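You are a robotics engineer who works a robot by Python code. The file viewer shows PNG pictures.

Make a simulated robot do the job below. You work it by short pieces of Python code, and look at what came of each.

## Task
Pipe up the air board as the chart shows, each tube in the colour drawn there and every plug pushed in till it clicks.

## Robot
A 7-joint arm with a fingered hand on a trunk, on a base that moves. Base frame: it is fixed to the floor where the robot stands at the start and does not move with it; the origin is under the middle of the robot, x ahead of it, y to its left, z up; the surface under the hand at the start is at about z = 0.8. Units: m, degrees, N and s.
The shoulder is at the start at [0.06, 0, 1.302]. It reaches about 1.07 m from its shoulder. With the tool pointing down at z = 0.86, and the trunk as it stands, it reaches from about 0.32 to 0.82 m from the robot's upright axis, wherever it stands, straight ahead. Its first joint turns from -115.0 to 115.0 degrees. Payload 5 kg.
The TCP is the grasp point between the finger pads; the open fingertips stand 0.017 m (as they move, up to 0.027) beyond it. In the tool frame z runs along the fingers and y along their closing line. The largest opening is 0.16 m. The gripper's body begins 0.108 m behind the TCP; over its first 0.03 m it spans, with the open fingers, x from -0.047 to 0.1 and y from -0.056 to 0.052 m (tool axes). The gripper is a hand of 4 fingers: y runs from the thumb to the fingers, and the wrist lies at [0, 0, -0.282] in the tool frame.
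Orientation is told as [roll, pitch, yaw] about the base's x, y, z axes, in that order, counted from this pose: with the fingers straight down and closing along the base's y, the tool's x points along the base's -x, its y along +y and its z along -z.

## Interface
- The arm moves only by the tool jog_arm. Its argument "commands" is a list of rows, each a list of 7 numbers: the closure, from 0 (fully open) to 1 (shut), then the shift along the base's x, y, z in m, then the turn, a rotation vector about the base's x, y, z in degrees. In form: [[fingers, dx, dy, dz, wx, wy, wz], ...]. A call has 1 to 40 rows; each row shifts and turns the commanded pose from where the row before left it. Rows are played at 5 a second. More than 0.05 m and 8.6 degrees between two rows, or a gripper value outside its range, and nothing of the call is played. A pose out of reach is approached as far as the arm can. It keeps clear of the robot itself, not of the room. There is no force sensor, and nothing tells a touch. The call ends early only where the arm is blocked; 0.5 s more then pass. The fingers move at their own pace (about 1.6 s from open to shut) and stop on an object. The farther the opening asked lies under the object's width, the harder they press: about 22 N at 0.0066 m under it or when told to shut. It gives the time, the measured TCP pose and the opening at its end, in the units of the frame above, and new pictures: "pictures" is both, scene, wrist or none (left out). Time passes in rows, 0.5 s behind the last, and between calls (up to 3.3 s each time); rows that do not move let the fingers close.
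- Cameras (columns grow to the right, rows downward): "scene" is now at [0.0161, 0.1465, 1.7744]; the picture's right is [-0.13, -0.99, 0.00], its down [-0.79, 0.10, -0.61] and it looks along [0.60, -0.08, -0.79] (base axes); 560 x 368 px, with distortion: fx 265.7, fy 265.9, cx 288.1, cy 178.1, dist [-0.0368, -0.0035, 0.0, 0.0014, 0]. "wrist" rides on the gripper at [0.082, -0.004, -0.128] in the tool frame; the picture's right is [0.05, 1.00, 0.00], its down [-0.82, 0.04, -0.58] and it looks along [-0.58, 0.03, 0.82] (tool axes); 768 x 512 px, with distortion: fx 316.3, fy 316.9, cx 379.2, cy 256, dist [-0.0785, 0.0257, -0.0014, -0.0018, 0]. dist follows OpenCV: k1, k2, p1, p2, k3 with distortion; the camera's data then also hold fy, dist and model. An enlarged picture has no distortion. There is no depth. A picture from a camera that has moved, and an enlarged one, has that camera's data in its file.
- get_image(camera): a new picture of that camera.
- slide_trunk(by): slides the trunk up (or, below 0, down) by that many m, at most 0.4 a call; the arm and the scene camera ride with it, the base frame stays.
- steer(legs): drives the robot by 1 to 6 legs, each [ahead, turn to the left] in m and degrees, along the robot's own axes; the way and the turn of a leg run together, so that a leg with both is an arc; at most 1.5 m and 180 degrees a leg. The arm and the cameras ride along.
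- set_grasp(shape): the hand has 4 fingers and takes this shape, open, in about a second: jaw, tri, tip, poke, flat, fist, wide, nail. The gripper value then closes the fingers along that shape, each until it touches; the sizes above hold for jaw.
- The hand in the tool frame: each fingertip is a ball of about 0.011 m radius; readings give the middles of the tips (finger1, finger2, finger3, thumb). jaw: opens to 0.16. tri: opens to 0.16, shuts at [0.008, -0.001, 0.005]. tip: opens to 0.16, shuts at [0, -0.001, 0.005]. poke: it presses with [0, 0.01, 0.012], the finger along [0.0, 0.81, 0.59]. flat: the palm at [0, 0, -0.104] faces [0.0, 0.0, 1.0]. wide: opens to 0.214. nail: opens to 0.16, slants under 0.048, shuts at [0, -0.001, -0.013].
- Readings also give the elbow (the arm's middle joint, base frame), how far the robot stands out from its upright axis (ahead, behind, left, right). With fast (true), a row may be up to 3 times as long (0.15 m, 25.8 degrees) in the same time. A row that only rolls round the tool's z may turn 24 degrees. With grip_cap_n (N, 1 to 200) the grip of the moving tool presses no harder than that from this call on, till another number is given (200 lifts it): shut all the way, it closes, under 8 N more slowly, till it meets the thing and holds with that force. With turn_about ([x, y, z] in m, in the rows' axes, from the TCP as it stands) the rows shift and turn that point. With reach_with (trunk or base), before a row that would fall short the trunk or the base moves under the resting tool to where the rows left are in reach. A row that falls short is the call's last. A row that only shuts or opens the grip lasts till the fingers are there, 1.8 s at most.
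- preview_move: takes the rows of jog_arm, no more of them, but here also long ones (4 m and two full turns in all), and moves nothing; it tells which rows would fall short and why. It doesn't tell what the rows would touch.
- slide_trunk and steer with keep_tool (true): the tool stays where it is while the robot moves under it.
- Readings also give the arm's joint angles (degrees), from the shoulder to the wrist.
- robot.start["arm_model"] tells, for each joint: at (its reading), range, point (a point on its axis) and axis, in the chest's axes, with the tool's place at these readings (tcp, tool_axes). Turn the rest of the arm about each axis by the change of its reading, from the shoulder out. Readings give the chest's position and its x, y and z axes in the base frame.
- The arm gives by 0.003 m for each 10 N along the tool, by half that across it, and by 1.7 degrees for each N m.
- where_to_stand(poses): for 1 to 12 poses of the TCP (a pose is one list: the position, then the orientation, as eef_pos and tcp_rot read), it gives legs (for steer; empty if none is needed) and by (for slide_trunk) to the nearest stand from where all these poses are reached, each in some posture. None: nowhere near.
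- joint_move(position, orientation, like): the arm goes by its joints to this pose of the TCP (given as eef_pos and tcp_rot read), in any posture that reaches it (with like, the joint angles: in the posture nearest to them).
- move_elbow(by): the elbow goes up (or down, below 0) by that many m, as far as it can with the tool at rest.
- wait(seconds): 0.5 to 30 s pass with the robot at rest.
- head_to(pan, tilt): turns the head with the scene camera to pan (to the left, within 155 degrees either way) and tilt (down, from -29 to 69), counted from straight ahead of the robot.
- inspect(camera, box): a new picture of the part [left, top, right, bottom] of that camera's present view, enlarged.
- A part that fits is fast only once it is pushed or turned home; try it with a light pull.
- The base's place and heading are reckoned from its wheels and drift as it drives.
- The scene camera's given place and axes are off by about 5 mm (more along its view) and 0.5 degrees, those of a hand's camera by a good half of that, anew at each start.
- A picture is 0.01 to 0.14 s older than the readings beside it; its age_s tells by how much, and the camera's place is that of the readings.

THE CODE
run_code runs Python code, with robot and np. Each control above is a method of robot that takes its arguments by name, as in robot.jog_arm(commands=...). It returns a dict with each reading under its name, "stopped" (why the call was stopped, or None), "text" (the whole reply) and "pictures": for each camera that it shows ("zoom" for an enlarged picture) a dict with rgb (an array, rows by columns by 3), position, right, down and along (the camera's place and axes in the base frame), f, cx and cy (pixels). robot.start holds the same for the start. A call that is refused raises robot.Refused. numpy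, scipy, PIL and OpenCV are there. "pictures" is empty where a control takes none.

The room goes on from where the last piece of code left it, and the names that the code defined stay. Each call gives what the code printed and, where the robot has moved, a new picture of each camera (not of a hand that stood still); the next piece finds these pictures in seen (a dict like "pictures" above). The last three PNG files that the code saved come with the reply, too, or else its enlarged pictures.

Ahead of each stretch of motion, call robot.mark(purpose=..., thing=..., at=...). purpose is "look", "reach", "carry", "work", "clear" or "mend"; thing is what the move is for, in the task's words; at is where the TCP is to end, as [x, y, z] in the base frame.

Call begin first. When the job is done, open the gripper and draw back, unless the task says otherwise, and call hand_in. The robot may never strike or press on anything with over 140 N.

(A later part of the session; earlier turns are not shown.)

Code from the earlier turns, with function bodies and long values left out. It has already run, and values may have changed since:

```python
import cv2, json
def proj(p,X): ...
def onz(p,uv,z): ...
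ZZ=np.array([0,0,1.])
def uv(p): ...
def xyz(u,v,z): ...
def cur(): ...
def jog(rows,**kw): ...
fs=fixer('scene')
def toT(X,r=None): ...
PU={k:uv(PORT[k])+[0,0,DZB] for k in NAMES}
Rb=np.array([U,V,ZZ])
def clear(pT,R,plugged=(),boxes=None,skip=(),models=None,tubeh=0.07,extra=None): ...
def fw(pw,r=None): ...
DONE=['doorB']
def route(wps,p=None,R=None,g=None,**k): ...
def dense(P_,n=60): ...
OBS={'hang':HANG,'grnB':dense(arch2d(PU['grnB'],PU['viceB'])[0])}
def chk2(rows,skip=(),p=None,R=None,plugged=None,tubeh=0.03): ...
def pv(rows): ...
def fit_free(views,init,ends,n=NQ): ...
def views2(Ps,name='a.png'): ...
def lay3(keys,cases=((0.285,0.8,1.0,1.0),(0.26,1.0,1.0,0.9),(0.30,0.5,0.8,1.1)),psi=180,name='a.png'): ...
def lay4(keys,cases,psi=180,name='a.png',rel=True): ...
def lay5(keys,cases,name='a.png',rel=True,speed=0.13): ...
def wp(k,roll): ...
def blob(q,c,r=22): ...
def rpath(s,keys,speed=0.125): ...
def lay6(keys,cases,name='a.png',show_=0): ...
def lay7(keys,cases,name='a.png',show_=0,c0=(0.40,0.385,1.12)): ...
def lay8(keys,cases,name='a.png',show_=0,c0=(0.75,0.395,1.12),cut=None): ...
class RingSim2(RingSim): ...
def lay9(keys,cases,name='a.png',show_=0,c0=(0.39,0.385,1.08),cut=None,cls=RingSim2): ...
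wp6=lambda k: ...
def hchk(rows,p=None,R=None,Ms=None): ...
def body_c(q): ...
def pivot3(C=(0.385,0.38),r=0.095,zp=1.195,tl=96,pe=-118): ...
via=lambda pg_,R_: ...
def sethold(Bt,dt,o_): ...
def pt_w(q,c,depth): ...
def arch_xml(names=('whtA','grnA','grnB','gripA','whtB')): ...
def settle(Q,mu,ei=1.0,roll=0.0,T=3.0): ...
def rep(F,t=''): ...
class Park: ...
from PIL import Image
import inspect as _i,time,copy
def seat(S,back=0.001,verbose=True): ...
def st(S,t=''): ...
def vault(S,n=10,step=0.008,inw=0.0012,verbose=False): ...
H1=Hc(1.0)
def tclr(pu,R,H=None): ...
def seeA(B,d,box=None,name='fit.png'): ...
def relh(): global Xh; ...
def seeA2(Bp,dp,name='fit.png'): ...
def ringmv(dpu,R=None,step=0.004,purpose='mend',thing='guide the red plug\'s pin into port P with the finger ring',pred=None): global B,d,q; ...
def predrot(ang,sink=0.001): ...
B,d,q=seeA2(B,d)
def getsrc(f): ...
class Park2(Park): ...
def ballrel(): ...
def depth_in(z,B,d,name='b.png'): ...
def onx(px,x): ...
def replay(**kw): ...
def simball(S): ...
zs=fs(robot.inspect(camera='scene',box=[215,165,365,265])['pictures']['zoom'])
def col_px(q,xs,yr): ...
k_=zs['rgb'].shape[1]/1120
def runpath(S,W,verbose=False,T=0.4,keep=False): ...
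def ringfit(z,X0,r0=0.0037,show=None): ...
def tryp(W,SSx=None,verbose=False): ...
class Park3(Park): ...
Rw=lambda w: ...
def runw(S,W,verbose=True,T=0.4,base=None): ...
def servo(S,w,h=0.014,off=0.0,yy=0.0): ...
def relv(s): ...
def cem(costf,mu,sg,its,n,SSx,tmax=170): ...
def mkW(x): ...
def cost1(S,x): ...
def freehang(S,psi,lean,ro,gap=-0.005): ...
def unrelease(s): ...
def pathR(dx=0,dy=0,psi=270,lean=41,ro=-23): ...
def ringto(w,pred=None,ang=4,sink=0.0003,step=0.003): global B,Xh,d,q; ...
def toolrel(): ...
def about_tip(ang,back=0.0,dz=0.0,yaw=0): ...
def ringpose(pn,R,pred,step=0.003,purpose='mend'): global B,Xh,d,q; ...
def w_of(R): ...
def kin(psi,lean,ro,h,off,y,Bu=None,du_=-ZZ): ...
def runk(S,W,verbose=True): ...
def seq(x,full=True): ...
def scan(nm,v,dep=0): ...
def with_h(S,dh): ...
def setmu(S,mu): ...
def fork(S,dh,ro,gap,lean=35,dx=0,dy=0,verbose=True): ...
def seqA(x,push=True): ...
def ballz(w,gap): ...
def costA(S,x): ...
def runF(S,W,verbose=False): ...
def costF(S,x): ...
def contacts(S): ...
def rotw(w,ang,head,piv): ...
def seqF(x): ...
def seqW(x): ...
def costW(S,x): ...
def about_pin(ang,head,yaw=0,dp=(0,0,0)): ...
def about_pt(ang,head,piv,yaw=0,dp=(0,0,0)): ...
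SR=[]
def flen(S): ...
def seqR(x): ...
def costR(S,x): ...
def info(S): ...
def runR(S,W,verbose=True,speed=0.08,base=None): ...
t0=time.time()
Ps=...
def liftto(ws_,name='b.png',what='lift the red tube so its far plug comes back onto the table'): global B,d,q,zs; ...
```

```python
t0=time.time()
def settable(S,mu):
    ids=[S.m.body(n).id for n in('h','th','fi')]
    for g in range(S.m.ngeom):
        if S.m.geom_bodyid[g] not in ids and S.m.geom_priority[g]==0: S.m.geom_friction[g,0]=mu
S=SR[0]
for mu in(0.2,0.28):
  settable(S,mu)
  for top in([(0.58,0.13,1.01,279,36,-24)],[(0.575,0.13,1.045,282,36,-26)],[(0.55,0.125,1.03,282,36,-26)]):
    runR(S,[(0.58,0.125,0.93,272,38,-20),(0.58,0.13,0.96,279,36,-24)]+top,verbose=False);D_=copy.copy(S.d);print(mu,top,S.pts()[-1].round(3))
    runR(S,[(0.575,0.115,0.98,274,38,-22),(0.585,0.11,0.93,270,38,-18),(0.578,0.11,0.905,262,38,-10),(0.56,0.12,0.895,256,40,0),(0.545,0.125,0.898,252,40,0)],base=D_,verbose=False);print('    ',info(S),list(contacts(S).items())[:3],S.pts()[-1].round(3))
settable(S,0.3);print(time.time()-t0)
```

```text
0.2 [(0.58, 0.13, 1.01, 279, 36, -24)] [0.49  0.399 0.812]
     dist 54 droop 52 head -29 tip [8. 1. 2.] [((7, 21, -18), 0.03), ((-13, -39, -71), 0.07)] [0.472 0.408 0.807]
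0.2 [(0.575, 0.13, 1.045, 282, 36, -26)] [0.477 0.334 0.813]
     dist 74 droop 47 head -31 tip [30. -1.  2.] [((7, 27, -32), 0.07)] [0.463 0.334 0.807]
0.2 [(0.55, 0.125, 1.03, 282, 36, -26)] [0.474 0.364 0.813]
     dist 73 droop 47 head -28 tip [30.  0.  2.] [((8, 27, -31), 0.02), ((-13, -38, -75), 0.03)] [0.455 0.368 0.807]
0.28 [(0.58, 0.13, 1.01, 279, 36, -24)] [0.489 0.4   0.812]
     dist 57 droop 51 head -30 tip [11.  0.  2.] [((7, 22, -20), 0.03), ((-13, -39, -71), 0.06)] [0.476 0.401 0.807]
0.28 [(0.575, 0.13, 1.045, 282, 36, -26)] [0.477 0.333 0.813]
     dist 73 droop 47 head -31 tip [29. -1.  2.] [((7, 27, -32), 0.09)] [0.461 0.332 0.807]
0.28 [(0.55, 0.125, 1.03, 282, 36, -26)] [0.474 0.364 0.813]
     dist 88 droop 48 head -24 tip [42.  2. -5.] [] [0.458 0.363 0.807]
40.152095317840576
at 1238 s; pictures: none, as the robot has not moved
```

```python
liftto([(0.579,0.129,1.002,280,36,-25)])
```

```text
6 every row is in reach
 rigid 47 54 61 69 77 81 ('f1', 'Pblk')
t 1241.3 stop None uvz [0.5796 0.1275 1.0022] rot [-29.6, -32.2, -45.1] open 0.0 q [-21.6, 77.9, 50.0, 54.6, 159.7, -135.4, -100.1] chest [-0.0759, 0.001, 1.2859]
sc 82 B [0.5852 0.1446 0.9886] head 6 droop 81 tip-P mm [ -4.7  24.5 114.9] ring [0.5796 0.1275 1.0022]
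in hand: a 35 skew 33 h 12.6 off 20.4 y 7.4
at 1244 s; pictures: scene, wrist, fit.png, b.png
```

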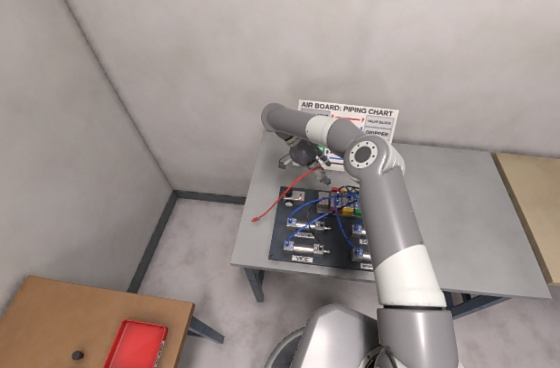

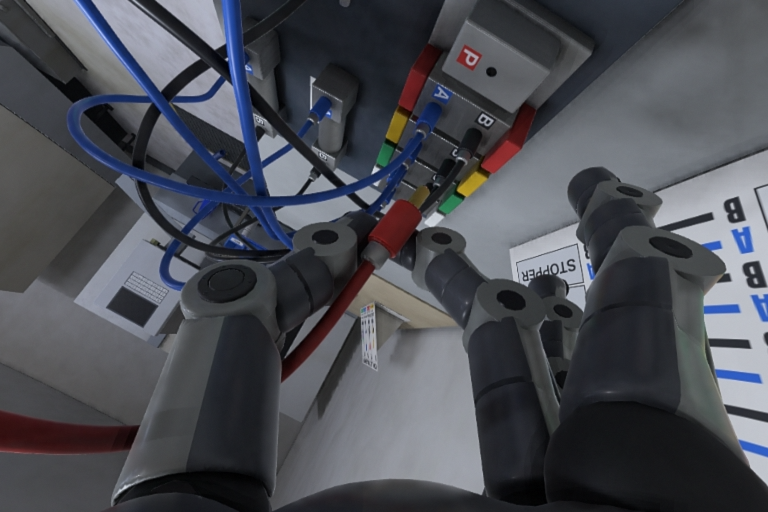

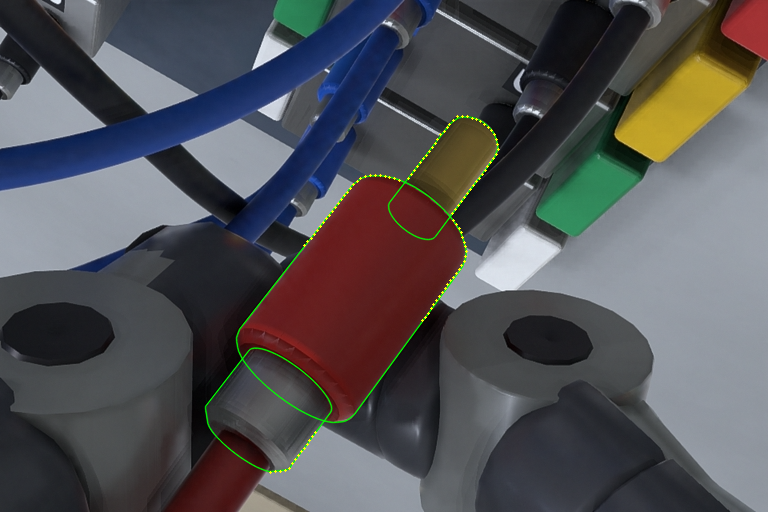

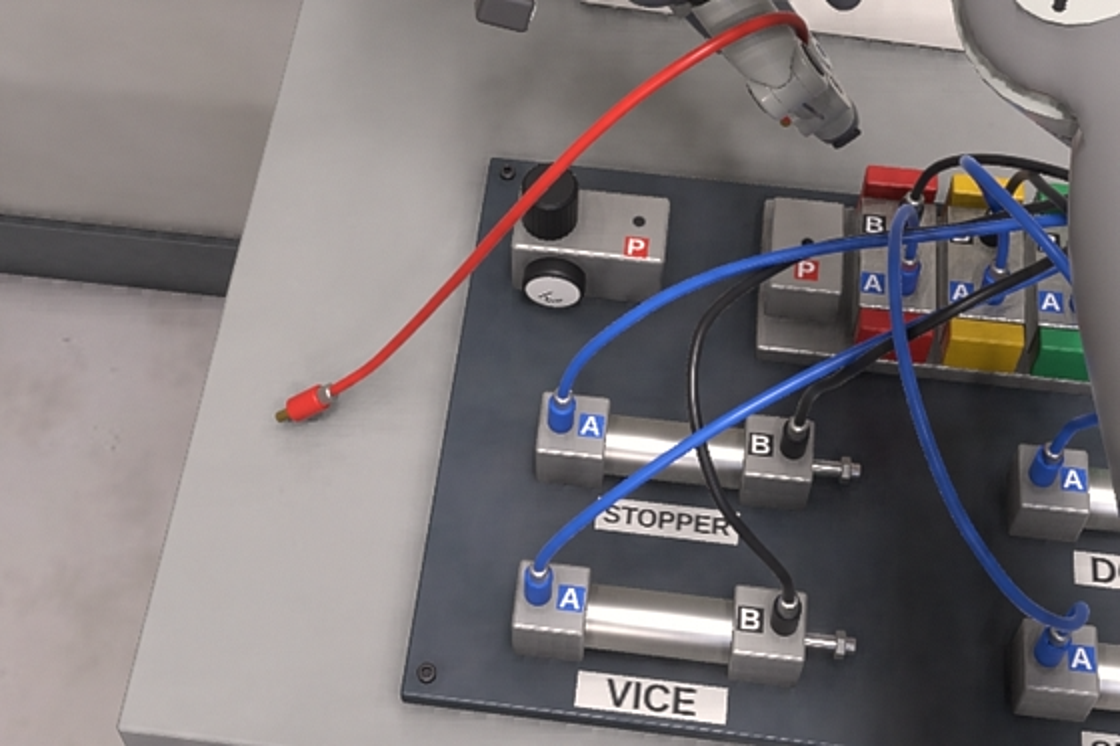

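```python
print(uv(onz(zs,np.array([290,412])*k_,0.808)))
liftto([(0.577,0.117,0.972,277,37,-24),(0.585,0.11,0.93,272,38,-20)],what='lower the red tube onto the arch to feed it through the finger ring')
```

```text
[0.4846 0.3945 0.808 ]
9 every row is in reach
 rigid 77 68 59 52 45 41 38 38 36 ('f2', 'plug redB')
t 1248.5 stop None uvz [0.586  0.111  0.9291] rot [-25.1, -35.2, -55.1] open 0.0 q [-22.1, 84.8, 47.7, 49.2, 153.5, -128.2, -97.8] chest [-0.0758, 0.001, 1.2859]
sc 77 B [0.5937 0.1259 0.9151] head -14 droop 78 tip-P mm [ 4.3  5.  41.5] ring [0.586  0.111  0.9291]
in hand: a 34 skew 32 h 12.5 off 19.8 y 7.0
at 1251 s; pictures: scene, wrist, fit.png, b.png
```

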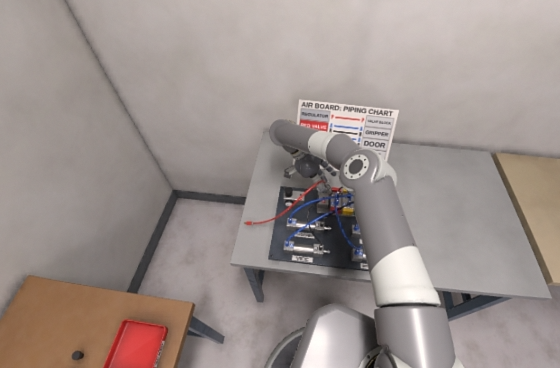

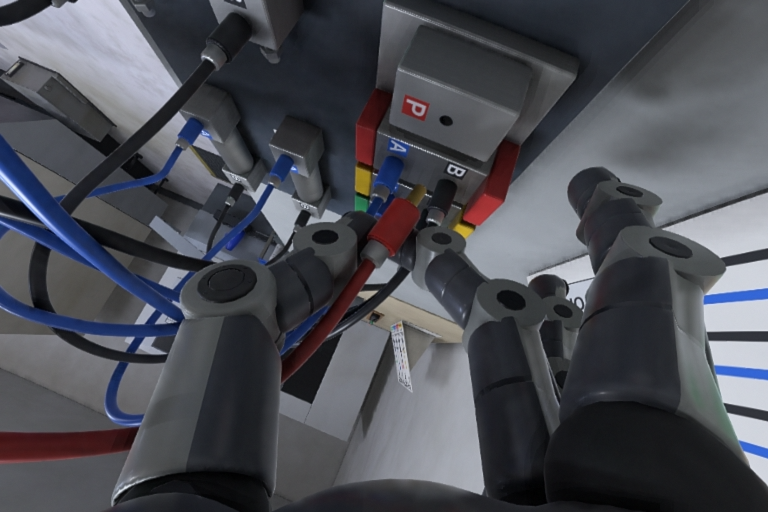

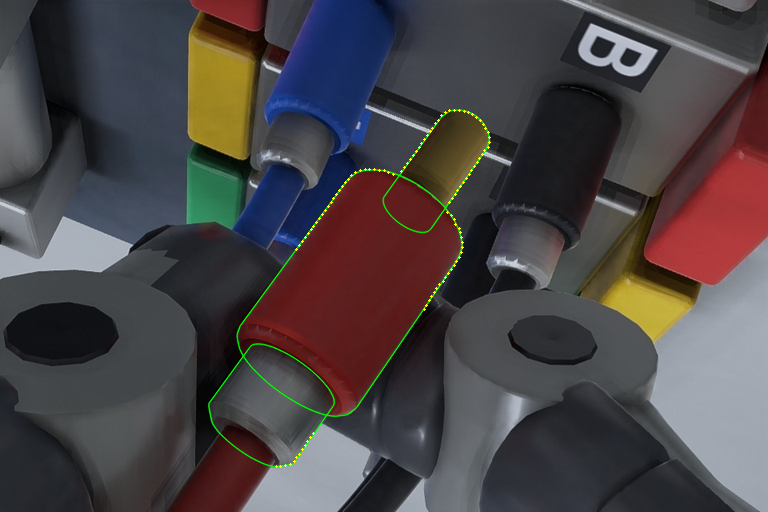

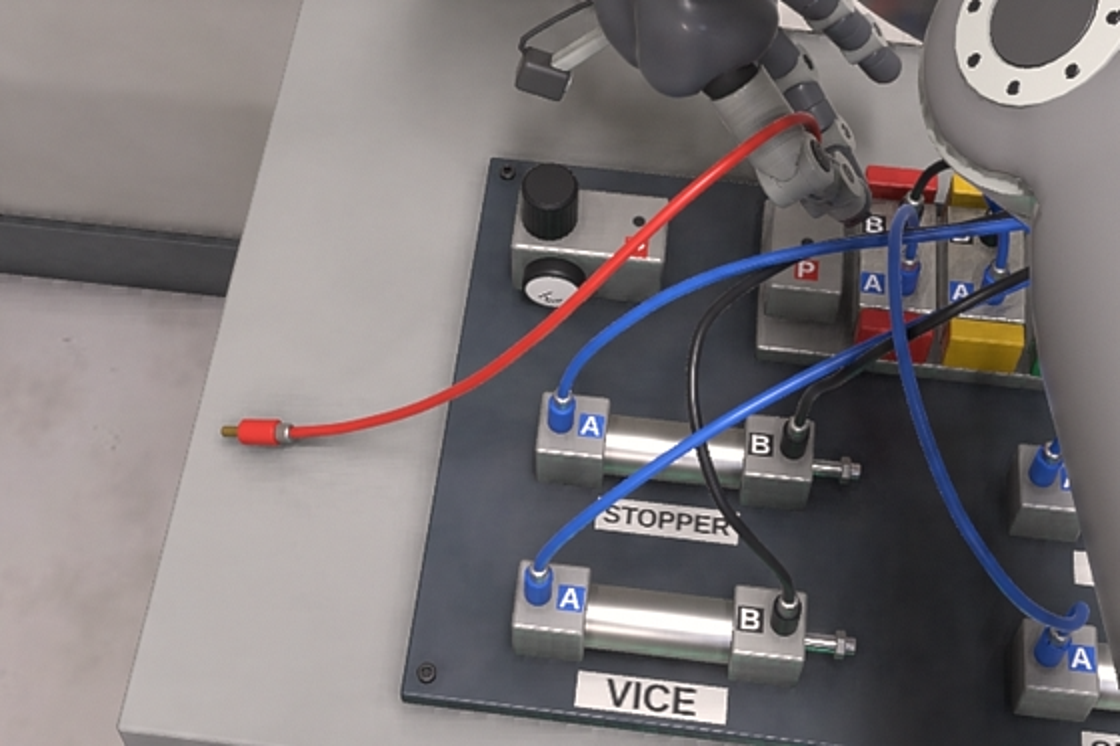

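```python
t0=time.time();print(uv(onz(zs,np.array([238,432])*k_,0.807)))
S=SR[0];im=zs['rgb'].copy();DS=[]
for mu,zt in((0.15,1.0),(0.25,0.995)):
    settable(S,mu);runR(S,[(0.58,0.125,0.93,272,38,-20),(0.58,0.13,0.96,279,36,-24),(0.58,0.128,zt,280,36,-25),(0.577,0.117,0.972,277,37,-24),(0.585,0.11,0.929,272,38,-20)],verbose=False);D_=copy.copy(S.d);DS.append(D_);print(mu,S.rel(),S.pts()[-1].round(3))
    cv2.polylines(im,[proj(zs,np.array([xyz(*x) for x in S.pts()])).astype(np.int32)],False,(0,255,0),1)
    for W in([(0.578,0.11,0.905,262,38,-10),(0.56,0.12,0.895,256,40,0),(0.545,0.125,0.898,252,40,0)],[(0.565,0.11,0.922,260,36,-6),(0.56,0.116,0.90,254,38,2),(0.545,0.123,0.90,252,40,0)],[(0.56,0.112,0.925,258,34,-8),(0.552,0.118,0.905,254,36,2),(0.548,0.122,0.895,252,40,2)]):
        runR(S,W,base=D_);print()
Image.fromarray(im).resize((1120,746)).save('b.png');print(time.time()-t0)
for w in W: print(tclr(w[:3],Rb.T@Rw(w)))
```

```text
[0.4699 0.4206 0.807 ]
0.15 tip [ 2.5  3.8 41.2] head -8 droop 78 | a 36 skew 32 h 13.0 off 19.2 y 5.7 gap -5.0 [0.486 0.406 0.808]
   [0.578, 0.11, 0.905, 262.0, 38.0, -10.0] dist 26 droop 60 head -6 tip [11.  4. 21.] [((7, 13, -9), 0.1), ((-9, -30, -41), 0.07), ((-13, -45, -54), 0.09)] B [0.472 0.423 0.807]
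   [0.56, 0.12, 0.895, 256.0, 40.0, 0.0] dist 30 droop 57 head -28 tip [-5.  4.  3.] [((7, 10, -5), 0.05), ((-13, -40, -64), 0.1)] B [0.468 0.43  0.807]
   [0.545, 0.125, 0.898, 252.0, 40.0, 0.0] dist 39 droop 56 head -32 tip [-11.   3.   2.] [((7, 13, -9), 0.04), ((7, 13, -8), 0.01), ((-13, -41, -68), 0.11)] B [0.466 0.436 0.807]

   [0.565, 0.11, 0.922, 260.0, 36.0, -6.0] dist 27 droop 54 head -5 tip [ 2.  4. 42.] [((7, 14, -10), 0.09)] B [0.468 0.426 0.807]
   [0.56, 0.116, 0.9, 254.0, 38.0, 2.0] dist 29 droop 53 head -17 tip [-0.  5. 19.] [((7, 14, -10), 0.11), ((-13, -42, -66), 0.36)] B [0.429 0.484 0.771]
   [0.545, 0.123, 0.9, 252.0, 40.0, 0.0] dist 30 droop 55 head -18 tip [-14.  12.  19.] [((7, 15, -12), 0.15), ((-13, -43, -66), 0.32)] B [0.43  0.49  0.751]

   [0.56, 0.112, 0.925, 258.0, 34.0, -8.0] dist 29 droop 53 head -2 tip [-0.  7. 47.] [((7, 16, -12), 0.1), ((-11, -34, -44), 0.09), ((-13, -46, -52), 0.04)] B [0.469 0.423 0.807]
   [0.552, 0.118, 0.905, 254.0, 36.0, 2.0] dist 30 droop 51 head -9 tip [-6. 11. 31.] [((7, 17, -14), 0.15), ((-13, -43, -69), 0.43)] B [0.406 0.486 0.762]
   [0.548, 0.122, 0.895, 252.0, 40.0, 2.0] dist 29 droop 52 head -18 tip [-10.  12.  19.] [((7, 16, -13), 0.15), ((-13, -42, -69), 0.32)] B [0.42  0.492 0.747]

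0.25 tip [ 1.8  3.7 41.7] head -8 droop 78 | a 36 skew 32 h 12.3 off 19.1 y 5.4 gap -5.0 [0.486 0.414 0.809]
   [0.578, 0.11, 0.905, 262.0, 38.0, -10.0] dist 25 droop 61 head -7 tip [ 9.  3. 21.] [((7, 12, -7), 0.06), ((7, 12, -8), 0.04), ((-9, -30, -41), 0.14)] B [0.481 0.415 0.807]
   [0.56, 0.12, 0.895, 256.0, 40.0, 0.0] dist 35 droop 56 head -28 tip [1. 3. 1.] [((8, 14, -5), 0.07), ((-13, -40, -66), 0.06), ((-13, -41, -67), 0.03)] B [0.479 0.418 0.807]
   [0.545, 0.125, 0.898, 252.0, 40.0, 0.0] dist 47 droop 54 head -31 tip [-1.  0.  0.] [((8, 17, -12), 0.03), ((-13, -40, -69), 0.11)] B [0.479 0.419 0.807]

   [0.565, 0.11, 0.922, 260.0, 36.0, -6.0] dist 25 droop 56 head -6 tip [-1.  3. 41.] [((7, 13, -8), 0.1), ((-10, -31, -42), 0.06), ((-13, -46, -54), 0.05)] B [0.481 0.415 0.807]
   [0.56, 0.116, 0.9, 254.0, 38.0, 2.0] dist 30 droop 54 head -26 tip [-0.  2. 15.] [((7, 14, -9), 0.05), ((-13, -40, -67), 0.07)] B [0.479 0.422 0.807]
   [0.545, 0.123, 0.9, 252.0, 40.0, 0.0] dist 42 droop 55 head -31 tip [-5.  2.  6.] [((8, 17, -12), 0.03), ((-13, -40, -70), 0.1)] B [0.478 0.423 0.807]

   [0.56, 0.112, 0.925, 258.0, 34.0, -8.0] dist 28 droop 55 head -3 tip [-2.  6. 46.] [((7, 15, -11), 0.14), ((-11, -33, -44), 0.13)] B [0.481 0.415 0.807]
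   [0.552, 0.118, 0.905, 254.0, 36.0, 2.0] dist 32 droop 53 head -22 tip [-4.  6. 26.] [((7, 17, -13), 0.05), ((-13, -39, -70), 0.08)] B [0.477 0.427 0.807]
   [0.548, 0.122, 0.895, 252.0, 40.0, 2.0] dist 39 droop 51 head -16 tip [-0. 12. 15.] [((7, 20, -17), 0.12), ((7, 20, -18), 0.03), ((7, 20, -19), 0.0)] B [0.422 0.49  0.752]

17.903580904006958
-5
1
13
at 1251 s; pictures: b.png
```

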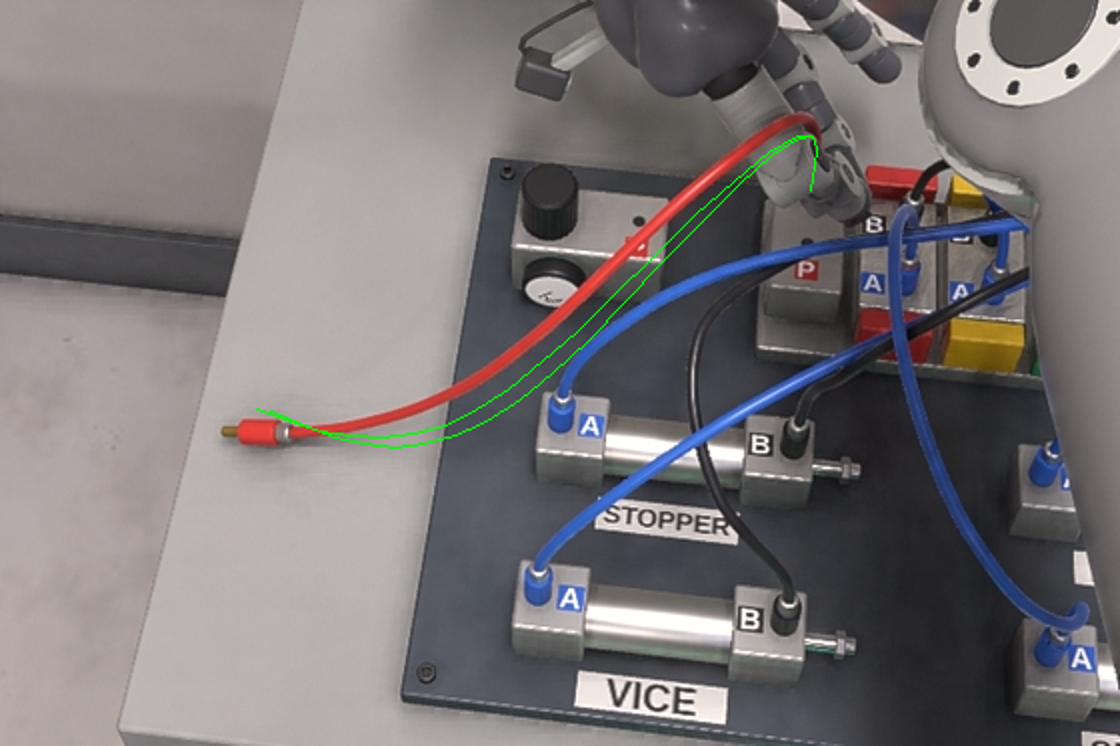

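```python
Wd=[(0.58,0.122,0.975,278,37,-24),(0.576,0.128,1.027,281,36,-26),(0.576,0.117,0.975,277,37,-24),(0.582,0.111,0.93,270,38,-18),(0.575,0.112,0.91,262,38,-8),(0.564,0.118,0.901,256,40,0)]
S=SR[0];settable(S,0.2);runR(S,Wd,base=DS[1]);settable(S,0.13);runR(S,Wd,base=DS[0])
rows=route([(xyz(*w[:3]),Rb.T@Rw(w),1) for w in Wd],step=0.014,rstep=4);print(len(rows));chk2(rows)
```

```text
[0.58, 0.122, 0.975, 278.0, 37.0, -24.0] dist 24 droop 76 head 27 tip [-1. 22. 89.] [((7, 11, -8), 0.2), ((-13, -47, -60), 0.29)] B [0.488 0.415 0.811]
   [0.576, 0.128, 1.027, 281.0, 36.0, -26.0] dist 24 droop 77 head 44 tip [ -7.  30. 142.] [((7, 12, -9), 0.25), ((-13, -48, -60), 0.31)] B [0.471 0.363 0.812]
   [0.576, 0.117, 0.975, 277.0, 37.0, -24.0] dist 26 droop 74 head 19 tip [-1. 18. 91.] [((-13, -47, -56), 0.35)] B [0.465 0.36  0.81 ]
   [0.582, 0.111, 0.93, 270.0, 38.0, -18.0] dist 35 droop 55 head 16 tip [22. 18. 55.] [((7, 22, -21), 0.12), ((-12, -36, -43), 0.2)] B [0.46  0.36  0.807]
   [0.575, 0.112, 0.91, 262.0, 38.0, -8.0] dist 38 droop 51 head -5 tip [23. 10. 31.] [((7, 21, -17), 0.05), ((-13, -43, -57), 0.05)] B [0.448 0.386 0.807]
   [0.564, 0.118, 0.901, 256.0, 40.0, 0.0] dist 55 droop 51 head -26 tip [26. -5.  2.] [((8, 20, -15), 0.02), ((-13, -40, -67), 0.03)] B [0.447 0.388 0.807]
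   [0.58, 0.122, 0.975, 278.0, 37.0, -24.0] dist 25 droop 75 head 28 tip [ 0. 23. 89.] [((7, 12, -9), 0.2), ((-13, -47, -58), 0.28)] B [0.487 0.407 0.811]
   [0.576, 0.128, 1.027, 281.0, 36.0, -26.0] dist 25 droop 75 head 44 tip [ -5.  31. 142.] [((7, 13, -10), 0.25), ((-13, -48, -58), 0.31)] B [0.47  0.36  0.812]
   [0.576, 0.117, 0.975, 277.0, 37.0, -24.0] dist 28 droop 70 head 22 tip [ 3. 21. 92.] [((7, 16, -13), 0.13), ((-13, -48, -52), 0.23)] B [0.463 0.356 0.809]
   [0.582, 0.111, 0.93, 270.0, 38.0, -18.0] dist 36 droop 54 head 17 tip [23. 19. 56.] [((7, 22, -21), 0.13), ((-12, -35, -42), 0.21)] B [0.458 0.359 0.807]
   [0.575, 0.112, 0.91, 262.0, 38.0, -8.0] dist 36 droop 50 head -3 tip [22. 11. 35.] [((7, 21, -19), 0.05), ((-13, -44, -57), 0.09)] B [0.434 0.404 0.807]
   [0.564, 0.118, 0.901, 256.0, 40.0, 0.0] dist 40 droop 52 head -23 tip [14.  3. 12.] [((-13, -41, -67), 0.13)] B [0.418 0.428 0.807]
22
 rigid 39 42 48 56 67 78 89 101 89 77 65 54 46 41 39 35 32 31 29 28 25 23 ('f1', 'bcap')
at 1251 s; pictures: none, as the robot has not moved
```

```python
Wd[-1]=(0.562,0.119,0.901,256,40,0)
rows=route([(xyz(*w[:3]),Rb.T@Rw(w),1) for w in Wd],step=0.014,rstep=4)
if pv(rows):
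    robot.mark(purpose='mend',thing='lay the red tube on the arch to feed it through the finger ring',at=list(map(float,xyz(*Wd[-1][:3]))));jog(rows,grip_cap_n=22)
    zs=fs(robot.inspect(camera='scene',box=[215,165,365,265])['pictures']['zoom']);Image.fromarray(zs['rgb']).resize((1120,746)).save('b.png')
    dn_=Rb.T@np.array([0.56,-0.23,-0.8]);dn_/=np.linalg.norm(dn_);B,d,q=seeA(cur()[0]+Rb.T@np.array([0.025,0.006,-0.02]),dn_);toolrel()
```

```text
22 every row is in reach
t 1258.1 stop None uvz [0.5618 0.1185 0.9016] rot [0.2, -40.3, -86.0] open 0.0 q [-20.8, 80.8, 43.5, 63.5, 145.8, -113.5, -72.7] chest [-0.0762, 0.0008, 1.2876]
sc 105 B [0.61   0.1269 0.8708] head -4 droop 49 tip-P mm [26.6  6.1  0.1] ring [0.5618 0.1185 0.9016]
in hand: a 49 skew 40 h 53.6 off 20.1 y 11.3
at 1259 s; pictures: scene, wrist, b.png, fit.png
```

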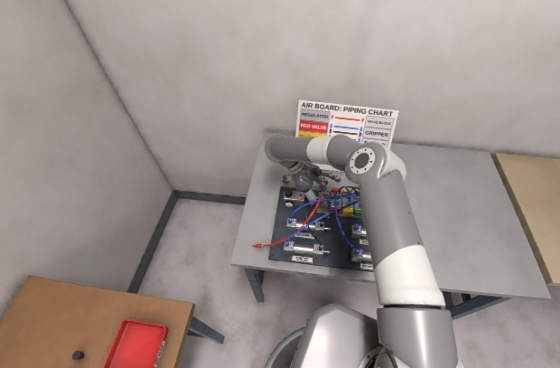

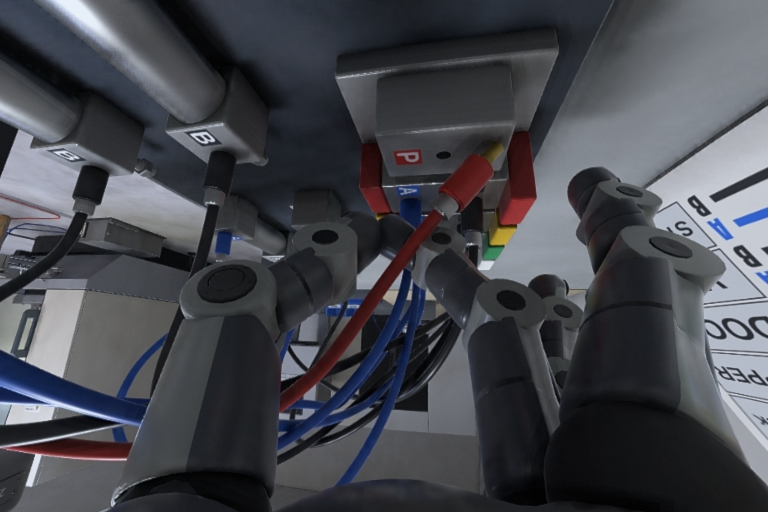

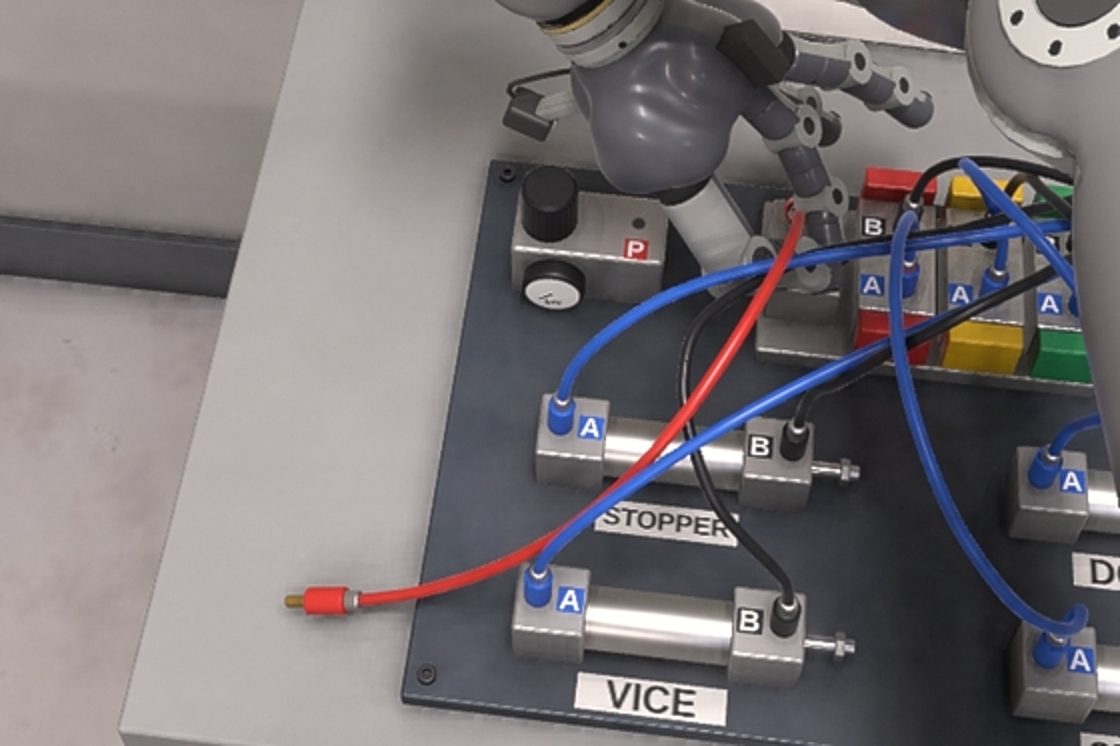

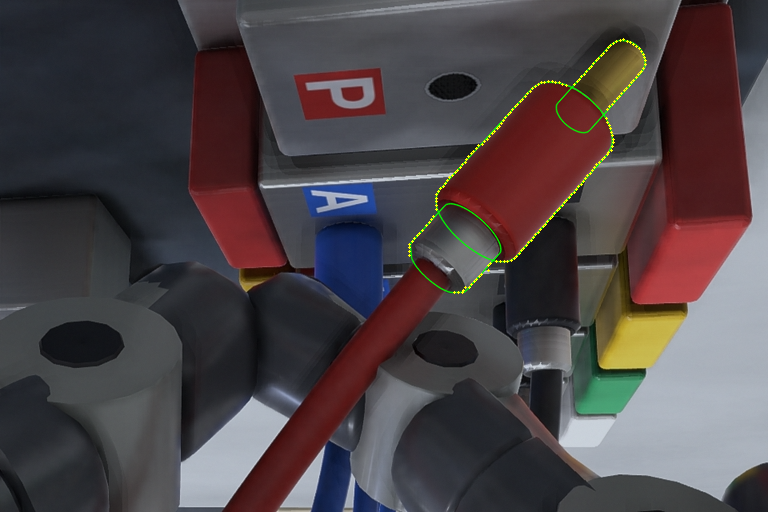

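```python
ws=fw(robot.get_image(camera='wrist')['pictures']['wrist']);zs=fs(robot.inspect(camera='scene',box=[215,165,365,265])['pictures']['zoom']);Image.fromarray(zs['rgb']).resize((1120,746)).save('c.png')
B,d,q=seeA(B,d);toolrel()
pxs=np.array([(365,600),(420,591),(480,571),(540,543),(640,466),(690,408),(730,348),(765,290),(790,243),(799,218)])*k_
pxw=[(425,226),(395,270),(360,317),(320,370),(290,398),(120,452),(60,450),(20,445)]
cB=uv(onz(zs,np.array([360,600])*k_,0.807));cA=uv(B-0.03*d)+[-0.001,0.001,0.0008];print(cB)
init=np.array([cA,[0.55,0.13,0.945],[0.51,0.135,0.99],[0.46,0.16,0.985],[0.42,0.2,0.94],[0.39,0.26,0.87],cB])
QJ=fit_free([(zs,pxs),(ws,pxw)],init,(cA,cB));print(QJ.round(3))
im=zs['rgb'].copy();cv2.polylines(im,[proj(zs,np.array([xyz(*x) for x in QJ])).astype(np.int32)],False,(0,255,0),1)
for k in('whtA','grnA','grnB'):
    cv2.polylines(im,[proj(zs,np.array([xyz(*x) for x in OBS[k]])).astype(np.int32)],False,(0,255,255),1);D_=np.linalg.norm(dense(QJ,200)[:,None]-OBS[k][None],axis=2);i,j=np.unravel_index(D_.argmin(),D_.shape);print(k,D_.min().round(4),dense(QJ,200)[i].round(3),OBS[k][j].round(3))
Image.fromarray(im).resize((1120,746)).save('b.png');views2([(QJ,(255,0,0))]+[(v,(0,0,255)) for k,v in OBS.items() if k in('whtA','grnA','grnB')])
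```

```text
sc 106 B [0.6099 0.127  0.8707] head -4 droop 48 tip-P mm [26.6  6.1  0.2] ring [0.5618 0.1185 0.9016]
in hand: a 49 skew 41 h 53.9 off 20.0 y 10.2
[0.3831 0.3384 0.807 ]
fit cost 2.8
[[0.588 0.13  0.895]
 [0.574 0.13  0.916]
 [0.56  0.131 0.937]
 [0.545 0.133 0.958]
 [0.526 0.136 0.975]
 [0.504 0.142 0.987]
 [0.48  0.15  0.992]
 [0.457 0.16  0.991]
 [0.436 0.172 0.983]
 [0.418 0.185 0.969]
 [0.405 0.199 0.953]
 [0.395 0.214 0.934]
 [0.389 0.229 0.915]
 [0.384 0.246 0.896]
 [0.382 0.263 0.877]
 [0.38  0.281 0.859]
 [0.38  0.299 0.841]
 [0.381 0.318 0.824]
 [0.383 0.337 0.808]]
whtA 0.0012 [0.507 0.141 0.986] [0.506 0.14  0.987]
grnA 0.0069 [0.386 0.24  0.902] [0.379 0.242 0.904]
grnB 0.0076 [0.419 0.184 0.97 ] [0.421 0.18  0.964]
at 1262 s; pictures: fit.png, b.png, a.png
```

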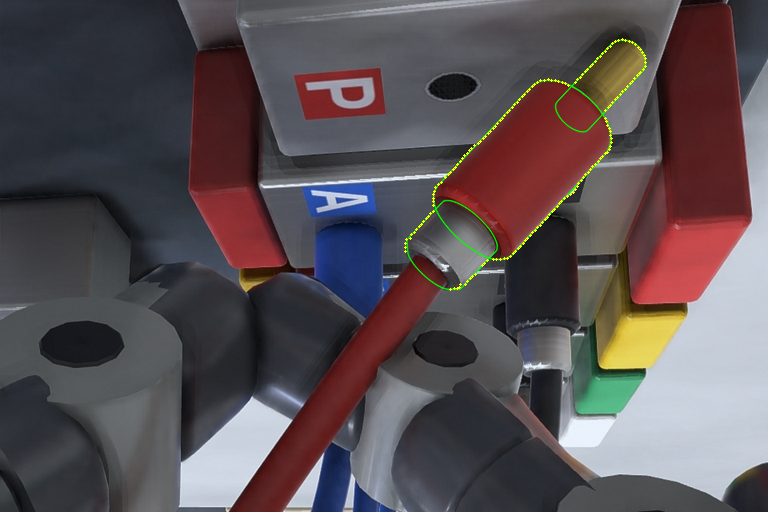

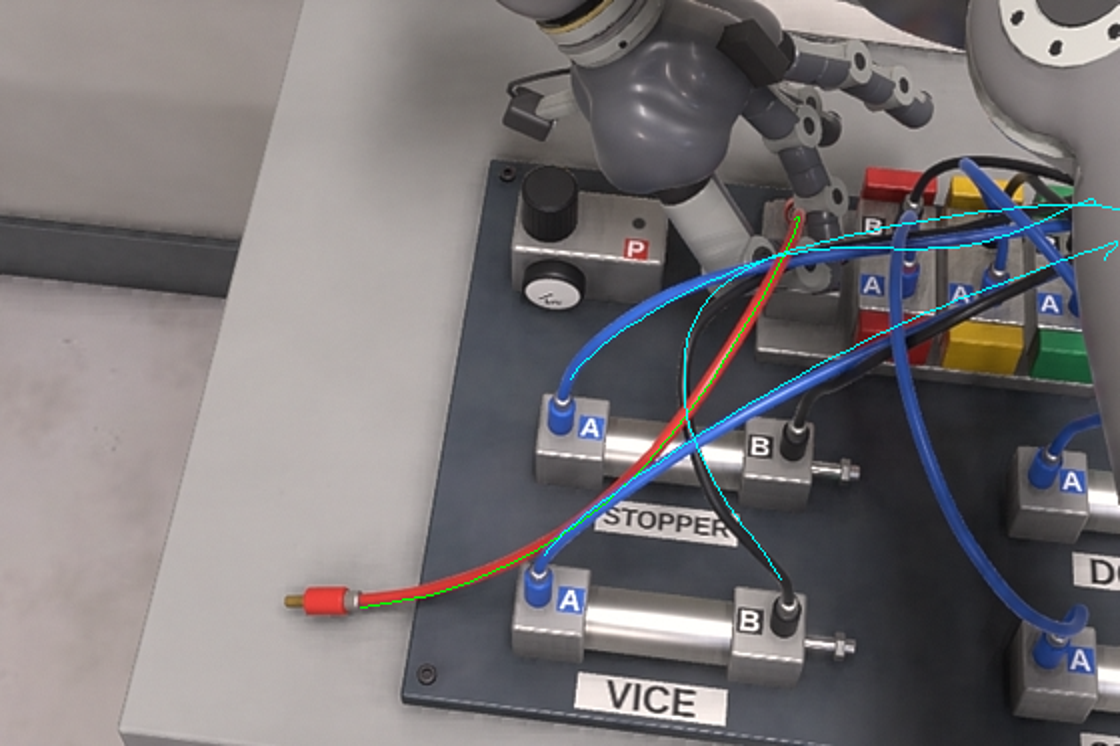

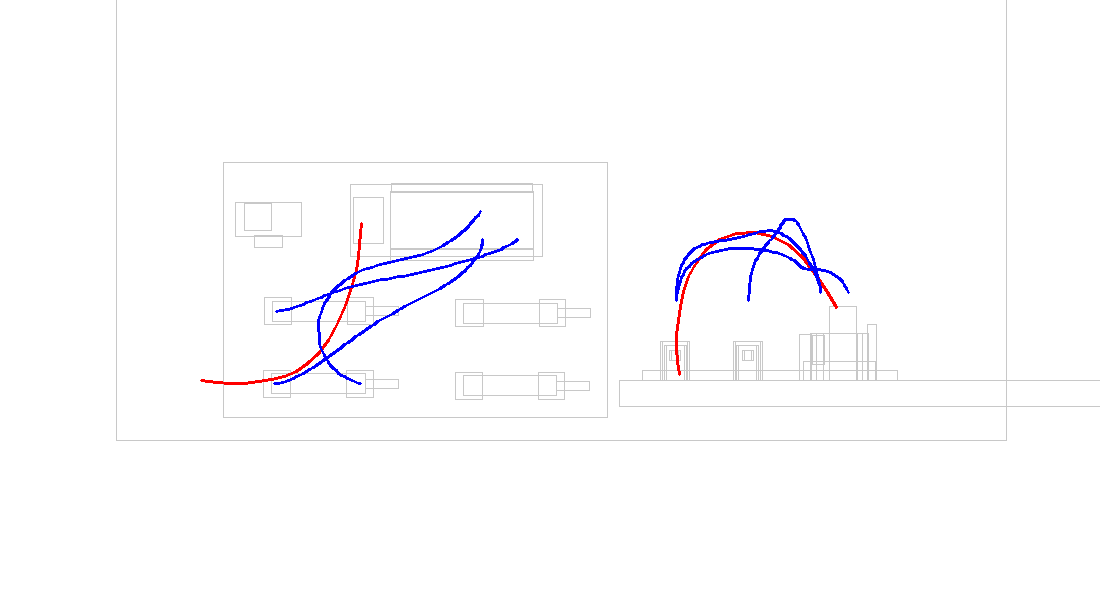

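```python
p,R=cur();o7=np.array([-0.001,-0.001,0]);w7=np.r_[uv(p)+o7,w_of(R)];du7=Rb@d
QJ2=QJ+np.outer(np.interp(np.arange(19),[0,2,5,8,11,18],[0.0008,0.002,0.008,0.004,0,0.001]),ZZ)+[-0.001,0,0]
VAR=(dict(ch=0,rh=0.00345,mup=1.0,mur=0.8,mu=0.3,ei=1.15),dict(ch=0.0002,rh=0.0031,fr=0.002,fd=0.002,mup=0.5,mur=0.8,mu=0.45,ei=1.05),dict(ch=0,rh=0.0031,fr=0.0012,fd=0.0012,mup=0.7,mur=1.0,mu=0.35,ei=1.15))
SJ=[];t0=time.time()
for kw in VAR:
    S=Park3(QJ2,w7[:3],Rw(w7),du=du7,stop=0.0041,**kw);S.rest(0.5);print(info(S),S.rel().split('|')[1],contacts(S),S.pts()[-1].round(3));S.d0=copy.copy(S.d);SJ.append(S)
for W in([(0.548,0.115,0.912,256,40,0),(0.538,0.112,0.912,256,40,0)],[(0.555,0.115,0.925,260,38,-8),(0.55,0.112,0.915,264,36,-12)]):
    for S in SJ: runR(S,W,speed=0.03)
    print()
print(time.time()-t0)
```

```text
dist 58 droop 55 head -18 tip [24.  6.  1.]  a 37 skew 35 h 46.6 off 28.7 y 18.4 gap -5.0 {} [0.367 0.368 0.808]
dist 73 droop 52 head -22 tip [40. -2. -6.]  a 34 skew 37 h 62.4 off 27.2 y 23.9 gap -5.0 {(-13, -39, -72): 0.02} [0.366 0.379 0.809]
dist 58 droop 55 head -17 tip [25.  5.  1.]  a 38 skew 34 h 47.4 off 27.6 y 19.3 gap -5.0 {} [0.367 0.374 0.808]
   [0.548, 0.115, 0.912, 256.0, 40.0, 0.0] dist 73 droop 55 head -15 tip [24.  6.  1.] [((-13, -39, -70), 0.05)] B [0.367 0.368 0.808]
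   [0.538, 0.112, 0.912, 256.0, 40.0, 0.0] dist 82 droop 56 head -14 tip [23.  5.  1.] [((-13, -37, -77), 0.05)] B [0.367 0.368 0.809]
   [0.548, 0.115, 0.912, 256.0, 40.0, 0.0] dist 87 droop 53 head -17 tip [37. -3. -6.] [((7, 24, -27), 0.01), ((-13, -41, -72), 0.09)] B [0.366 0.379 0.809]
   [0.538, 0.112, 0.912, 256.0, 40.0, 0.0] dist 96 droop 51 head -15 tip [37. -3. -6.] [((7, 27, -32), 0.03), ((-13, -39, -78), 0.16)] B [0.367 0.379 0.809]
   [0.548, 0.115, 0.912, 256.0, 40.0, 0.0] dist 74 droop 55 head -15 tip [24.  5.  1.] [((-13, -39, -70), 0.06)] B [0.367 0.374 0.808]
   [0.538, 0.112, 0.912, 256.0, 40.0, 0.0] dist 82 droop 56 head -15 tip [24.  3.  1.] [((-13, -37, -77), 0.06)] B [0.367 0.374 0.808]

   [0.555, 0.115, 0.925, 260.0, 38.0, -8.0] dist 74 droop 60 head -10 tip [21.  1.  1.] [((7, 17, -13), 0.04), ((-13, -46, -53), 0.1)] B [0.368 0.368 0.809]
   [0.55, 0.112, 0.915, 264.0, 36.0, -12.0] dist 71 droop 54 head -10 tip [21.  2.  1.] [((7, 20, -17), 0.15), ((-13, -44, -61), 0.18)] B [0.368 0.367 0.809]
   [0.555, 0.115, 0.925, 260.0, 38.0, -8.0] dist 86 droop 59 head -6 tip [34.  7. -2.] [((7, 22, -21), 0.07), ((-13, -44, -57), 0.15)] B [0.367 0.378 0.809]
   [0.55, 0.112, 0.915, 264.0, 36.0, -12.0] dist 89 droop 51 head -0 tip [37. 11. -5.] [((7, 22, -21), 0.2), ((-13, -43, -61), 0.26)] B [0.368 0.379 0.81 ]
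   [0.555, 0.115, 0.925, 260.0, 38.0, -8.0] dist 71 droop 59 head -10 tip [21.  2.  5.] [((7, 18, -14), 0.05), ((-13, -46, -54), 0.1)] B [0.367 0.374 0.809]
   [0.55, 0.112, 0.915, 264.0, 36.0, -12.0] dist 69 droop 56 head -7 tip [18.  4.  1.] [((8, 20, -16), 0.04), ((7, 20, -16), 0.1), ((-13, -45, -61), 0.19)] B [0.368 0.374 0.809]

12.584419012069702
at 1262 s; pictures: none, as the robot has not moved
```

```python
t0=time.time()
def stp(S,w,T=0.6,tag=''):
    S.mvg(np.array(w[:3]),Rw(w),-0.005,T);S.rest(0.2);print('  ',tag,np.round(w[:6],3).tolist(),info(S),list(contacts(S).items())[:3])
for S in (SJ[0],SJ[2]):
    S.d=copy.copy(S.d0);w=np.array([0.568,0.116,0.925,262,38,-10.]);stp(S,w);w=np.array([0.562,0.112,0.945,266,36,-14.]);stp(S,w)
    for i in range(3):
        e=PU['P']+[-0.001,0,0.004 if i else 0.010]-S.tip();w[:3]+=e;stp(S,w,0.5,'servo')
    w[2]-=0.008;stp(S,w,0.4,'down')
    w=np.array([0.565,0.116,0.905,256,40,0.]);stp(S,w,1.0,'unload');S.dm=copy.copy(S.d);S.release();S.rest(3);print('   released',info(S),S.pts()[-1].round(3));S.dr=copy.copy(S.d);unrelease(S)
print(time.time()-t0)
```

```text
[0.568, 0.116, 0.925, 262.0, 38.0, -10.0] dist 67 droop 61 head -7 tip [28.  5.  5.] [((7, 16, -12), 0.06), ((-12, -38, -46), 0.14)]
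    [0.562, 0.112, 0.945, 266.0, 36.0, -14.0] dist 69 droop 63 head 8 tip [20. 11. 24.] [((7, 17, -14), 0.12), ((-13, -38, -44), 0.27)]
   servo [0.541, 0.101, 0.931, 266.0, 36.0, -14.0] dist 68 droop 68 head 0 tip [-5. -4.  8.] [((7, 18, -15), 0.1), ((-13, -46, -59), 0.2)]
   servo [0.544, 0.104, 0.928, 266.0, 36.0, -14.0] dist 68 droop 67 head 1 tip [1. 0. 5.] [((7, 19, -15), 0.1), ((-13, -46, -59), 0.15)]
   servo [0.543, 0.104, 0.927, 266.0, 36.0, -14.0] dist 68 droop 67 head -0 tip [-1. -0.  4.] [((7, 19, -15), 0.09), ((-13, -45, -60), 0.19)]
   down [0.543, 0.104, 0.919, 266.0, 36.0, -14.0] dist 66 droop 67 head -3 tip [-0. -1. -1.] [((7, 21, -18), 0.09), ((-13, -44, -66), 0.15)]
   unload [0.565, 0.116, 0.905, 256.0, 40.0, 0.0] dist 42 droop 63 head -29 tip [ 2. -1. -2.] []
   released dist 42 droop 63 head -29 tip [ 2. -1. -2.] [0.364 0.366 0.808]
    [0.568, 0.116, 0.925, 262.0, 38.0, -10.0] dist 68 droop 59 head -6 tip [31.  6.  7.] [((7, 17, -14), 0.06), ((-12, -39, -47), 0.14)]
    [0.562, 0.112, 0.945, 266.0, 36.0, -14.0] dist 69 droop 60 head 9 tip [24. 13. 27.] [((7, 19, -16), 0.11), ((-13, -39, -44), 0.19), ((-13, -50, -48), 0.08)]
   servo [0.537, 0.099, 0.928, 266.0, 36.0, -14.0] dist 64 droop 69 head -3 tip [-10.  -6.   8.] [((7, 20, -17), 0.1), ((-13, -45, -65), 0.21)]
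   servo [0.545, 0.105, 0.924, 266.0, 36.0, -14.0] dist 66 droop 67 head -1 tip [3. 1. 5.] [((7, 21, -18), 0.11), ((-13, -45, -63), 0.17)]
   servo [0.542, 0.103, 0.923, 266.0, 36.0, -14.0] dist 66 droop 66 head -1 tip [-0.  0.  4.] [((7, 21, -19), 0.09), ((-13, -45, -64), 0.21)]
   down [0.542, 0.103, 0.915, 266.0, 36.0, -14.0] dist 66 droop 65 head -2 tip [ 1. -0. -3.] [((7, 21, -19), 0.09), ((-13, -43, -69), 0.2)]
   unload [0.565, 0.116, 0.905, 256.0, 40.0, 0.0] dist 44 droop 65 head -27 tip [ 1. -1. -4.] []
   released dist 44 droop 64 head -28 tip [ 1. -1. -4.] [0.362 0.371 0.808]
13.737216711044312
at 1262 s; pictures: none, as the robot has not moved
```

```python
t0=time.time()
def stp(S,w,T=0.6,tag=''):
    S.mvg(np.array(w[:3]),Rw(w),-0.005,T);S.rest(0.2);print('  ',tag,np.round(w[:6],3).tolist(),info(S),[(k,v) for k,v in contacts(S).items()][:2],'clr',int(1e3*clear(np.array(w[:3]),Rb.T@Rw(w),DONE,models=[H1])[0]),tclr(w[:3],Rb.T@Rw(w)))
for S in (SJ[0],SJ[2]):
    S.d=copy.copy(S.d0);w=np.array([0.58,0.119,0.897,264,38,-8.]);stp(S,w);w=np.array([0.578,0.114,0.922,272,36,-18.]);stp(S,w)
    for i in range(3):
        e=PU['P']+[-0.001,0,0.004 if i else 0.009]-S.tip();w[:3]+=e*(0.8 if i==0 else 1);stp(S,w,0.5,'servo')
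    w[2]-=0.008;stp(S,w,0.4,'down')
    w=np.array([0.57,0.116,0.90,256,40,0.]);stp(S,w,1.0,'unload');S.dm=copy.copy(S.d)
print(time.time()-t0)
```

```text
[0.58, 0.119, 0.897, 264.0, 38.0, -8.0] dist 40 droop 58 head -22 tip [25.  6.  0.] [((8, 16, -11), 0.15), ((-13, -43, -61), 0.09)] clr 20 7
    [0.578, 0.114, 0.922, 272.0, 36.0, -18.0] dist 52 droop 63 head 13 tip [25. 15. 15.] [((7, 16, -13), 0.1), ((-13, -45, -47), 0.17)] clr 29 8
   servo [0.557, 0.102, 0.918, 272.0, 36.0, -18.0] dist 54 droop 66 head 10 tip [3. 2. 6.] [((7, 17, -13), 0.11), ((-13, -45, -56), 0.16)] clr 11 -8
   servo [0.553, 0.1, 0.915, 272.0, 36.0, -18.0] dist 54 droop 68 head 8 tip [-2. -1.  3.] [((7, 17, -13), 0.11), ((-13, -44, -60), 0.18)] clr 6 -3
   servo [0.554, 0.1, 0.916, 272.0, 36.0, -18.0] dist 54 droop 69 head 6 tip [-2. -1.  4.] [((7, 17, -14), 0.11), ((-13, -44, -60), 0.14)] clr 7 -4
   down [0.554, 0.1, 0.908, 272.0, 36.0, -18.0] dist 55 droop 67 head 7 tip [ 1. -0. -3.] [((7, 18, -14), 0.1), ((-13, -43, -62), 0.12)] clr 6 -4
   unload [0.57, 0.116, 0.9, 256.0, 40.0, 0.0] dist 37 droop 65 head -27 tip [ 2. -0. -4.] [] clr 25 10
    [0.58, 0.119, 0.897, 264.0, 38.0, -8.0] dist 41 droop 58 head -24 tip [26.  5.  0.] [((8, 17, -11), 0.2), ((-13, -43, -61), 0.1)] clr 20 7
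    [0.578, 0.114, 0.922, 272.0, 36.0, -18.0] dist 52 droop 61 head 13 tip [27. 17. 19.] [((7, 18, -15), 0.1), ((-13, -48, -50), 0.2)] clr 29 8
   servo [0.555, 0.1, 0.914, 272.0, 36.0, -18.0] dist 51 droop 65 head 10 tip [2. 2. 8.] [((7, 18, -15), 0.11), ((-13, -45, -60), 0.21)] clr 8 -5
   servo [0.552, 0.099, 0.91, 272.0, 36.0, -18.0] dist 50 droop 67 head 7 tip [-3. -1.  3.] [((7, 18, -14), 0.1), ((-13, -43, -63), 0.21)] clr 4 -2
   servo [0.554, 0.1, 0.911, 272.0, 36.0, -18.0] dist 50 droop 69 head 4 tip [-3. -1.  3.] [((7, 18, -14), 0.1), ((-13, -43, -63), 0.13)] clr 6 -4
   down [0.554, 0.1, 0.903, 272.0, 36.0, -18.0] dist 51 droop 65 head 6 tip [ 1. -0. -3.] [((7, 18, -15), 0.1), ((-13, -43, -65), 0.11)] clr 4 -3
   unload [0.57, 0.116, 0.9, 256.0, 40.0, 0.0] dist 37 droop 64 head -28 tip [ 1. -1. -4.] [] clr 25 10
9.680245161056519
at 1262 s; pictures: none, as the robot has not moved
```

```python
B,d,q=seeA(B,d)
if uv(B)[2]>0.867:
    Wd=[(0.575,0.119,0.898,258,40,-4),(0.570,0.115,0.917,260,40,-8)]
    rows=route([(xyz(*w[:3]),Rb.T@Rw(w),1) for w in Wd],step=0.007,rstep=3);chk2(rows)
    robot.mark(purpose='mend',thing='lift the red plug with the finger ring and bring its pin over port P',at=list(map(float,xyz(*Wd[-1][:3]))));jog(rows,grip_cap_n=22)
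    dn_=Rb.T@np.array([0.54,-0.03,-0.84]);dn_/=np.linalg.norm(dn_);B,d,q=seeA(xyz(0.605,0.125,0.882),dn_);toolrel()
    zs=fs(robot.inspect(camera='scene',box=[215,165,365,265])['pictures']['zoom']);Image.fromarray(zs['rgb']).resize((1120,746)).save('b.png')
```

```text
sc 101 B [0.6099 0.127  0.8707] head -4 droop 48 tip-P mm [26.6  6.1  0.1] ring [0.5618 0.1185 0.9016]
 rigid 24 23 22 26 31 29 28 ('f2', 'Pblk')
t 1266.8 stop None uvz [0.5716 0.1139 0.9168] rot [-10.8, -39.5, -74.9] open 0.0 q [-20.8, 82.3, 45.4, 57.2, 150.5, -120.0, -81.9] chest [-0.0762, 0.0006, 1.2876]
sc 104 B [0.6123 0.1215 0.873 ] head -7 droop 58 tip-P mm [27.2  0.5  1.1] ring [0.5716 0.1139 0.9168]
in hand: a 42 skew 40 h 56.9 off 17.8 y 9.2
at 1267 s; pictures: scene, wrist, fit.png, b.png
```

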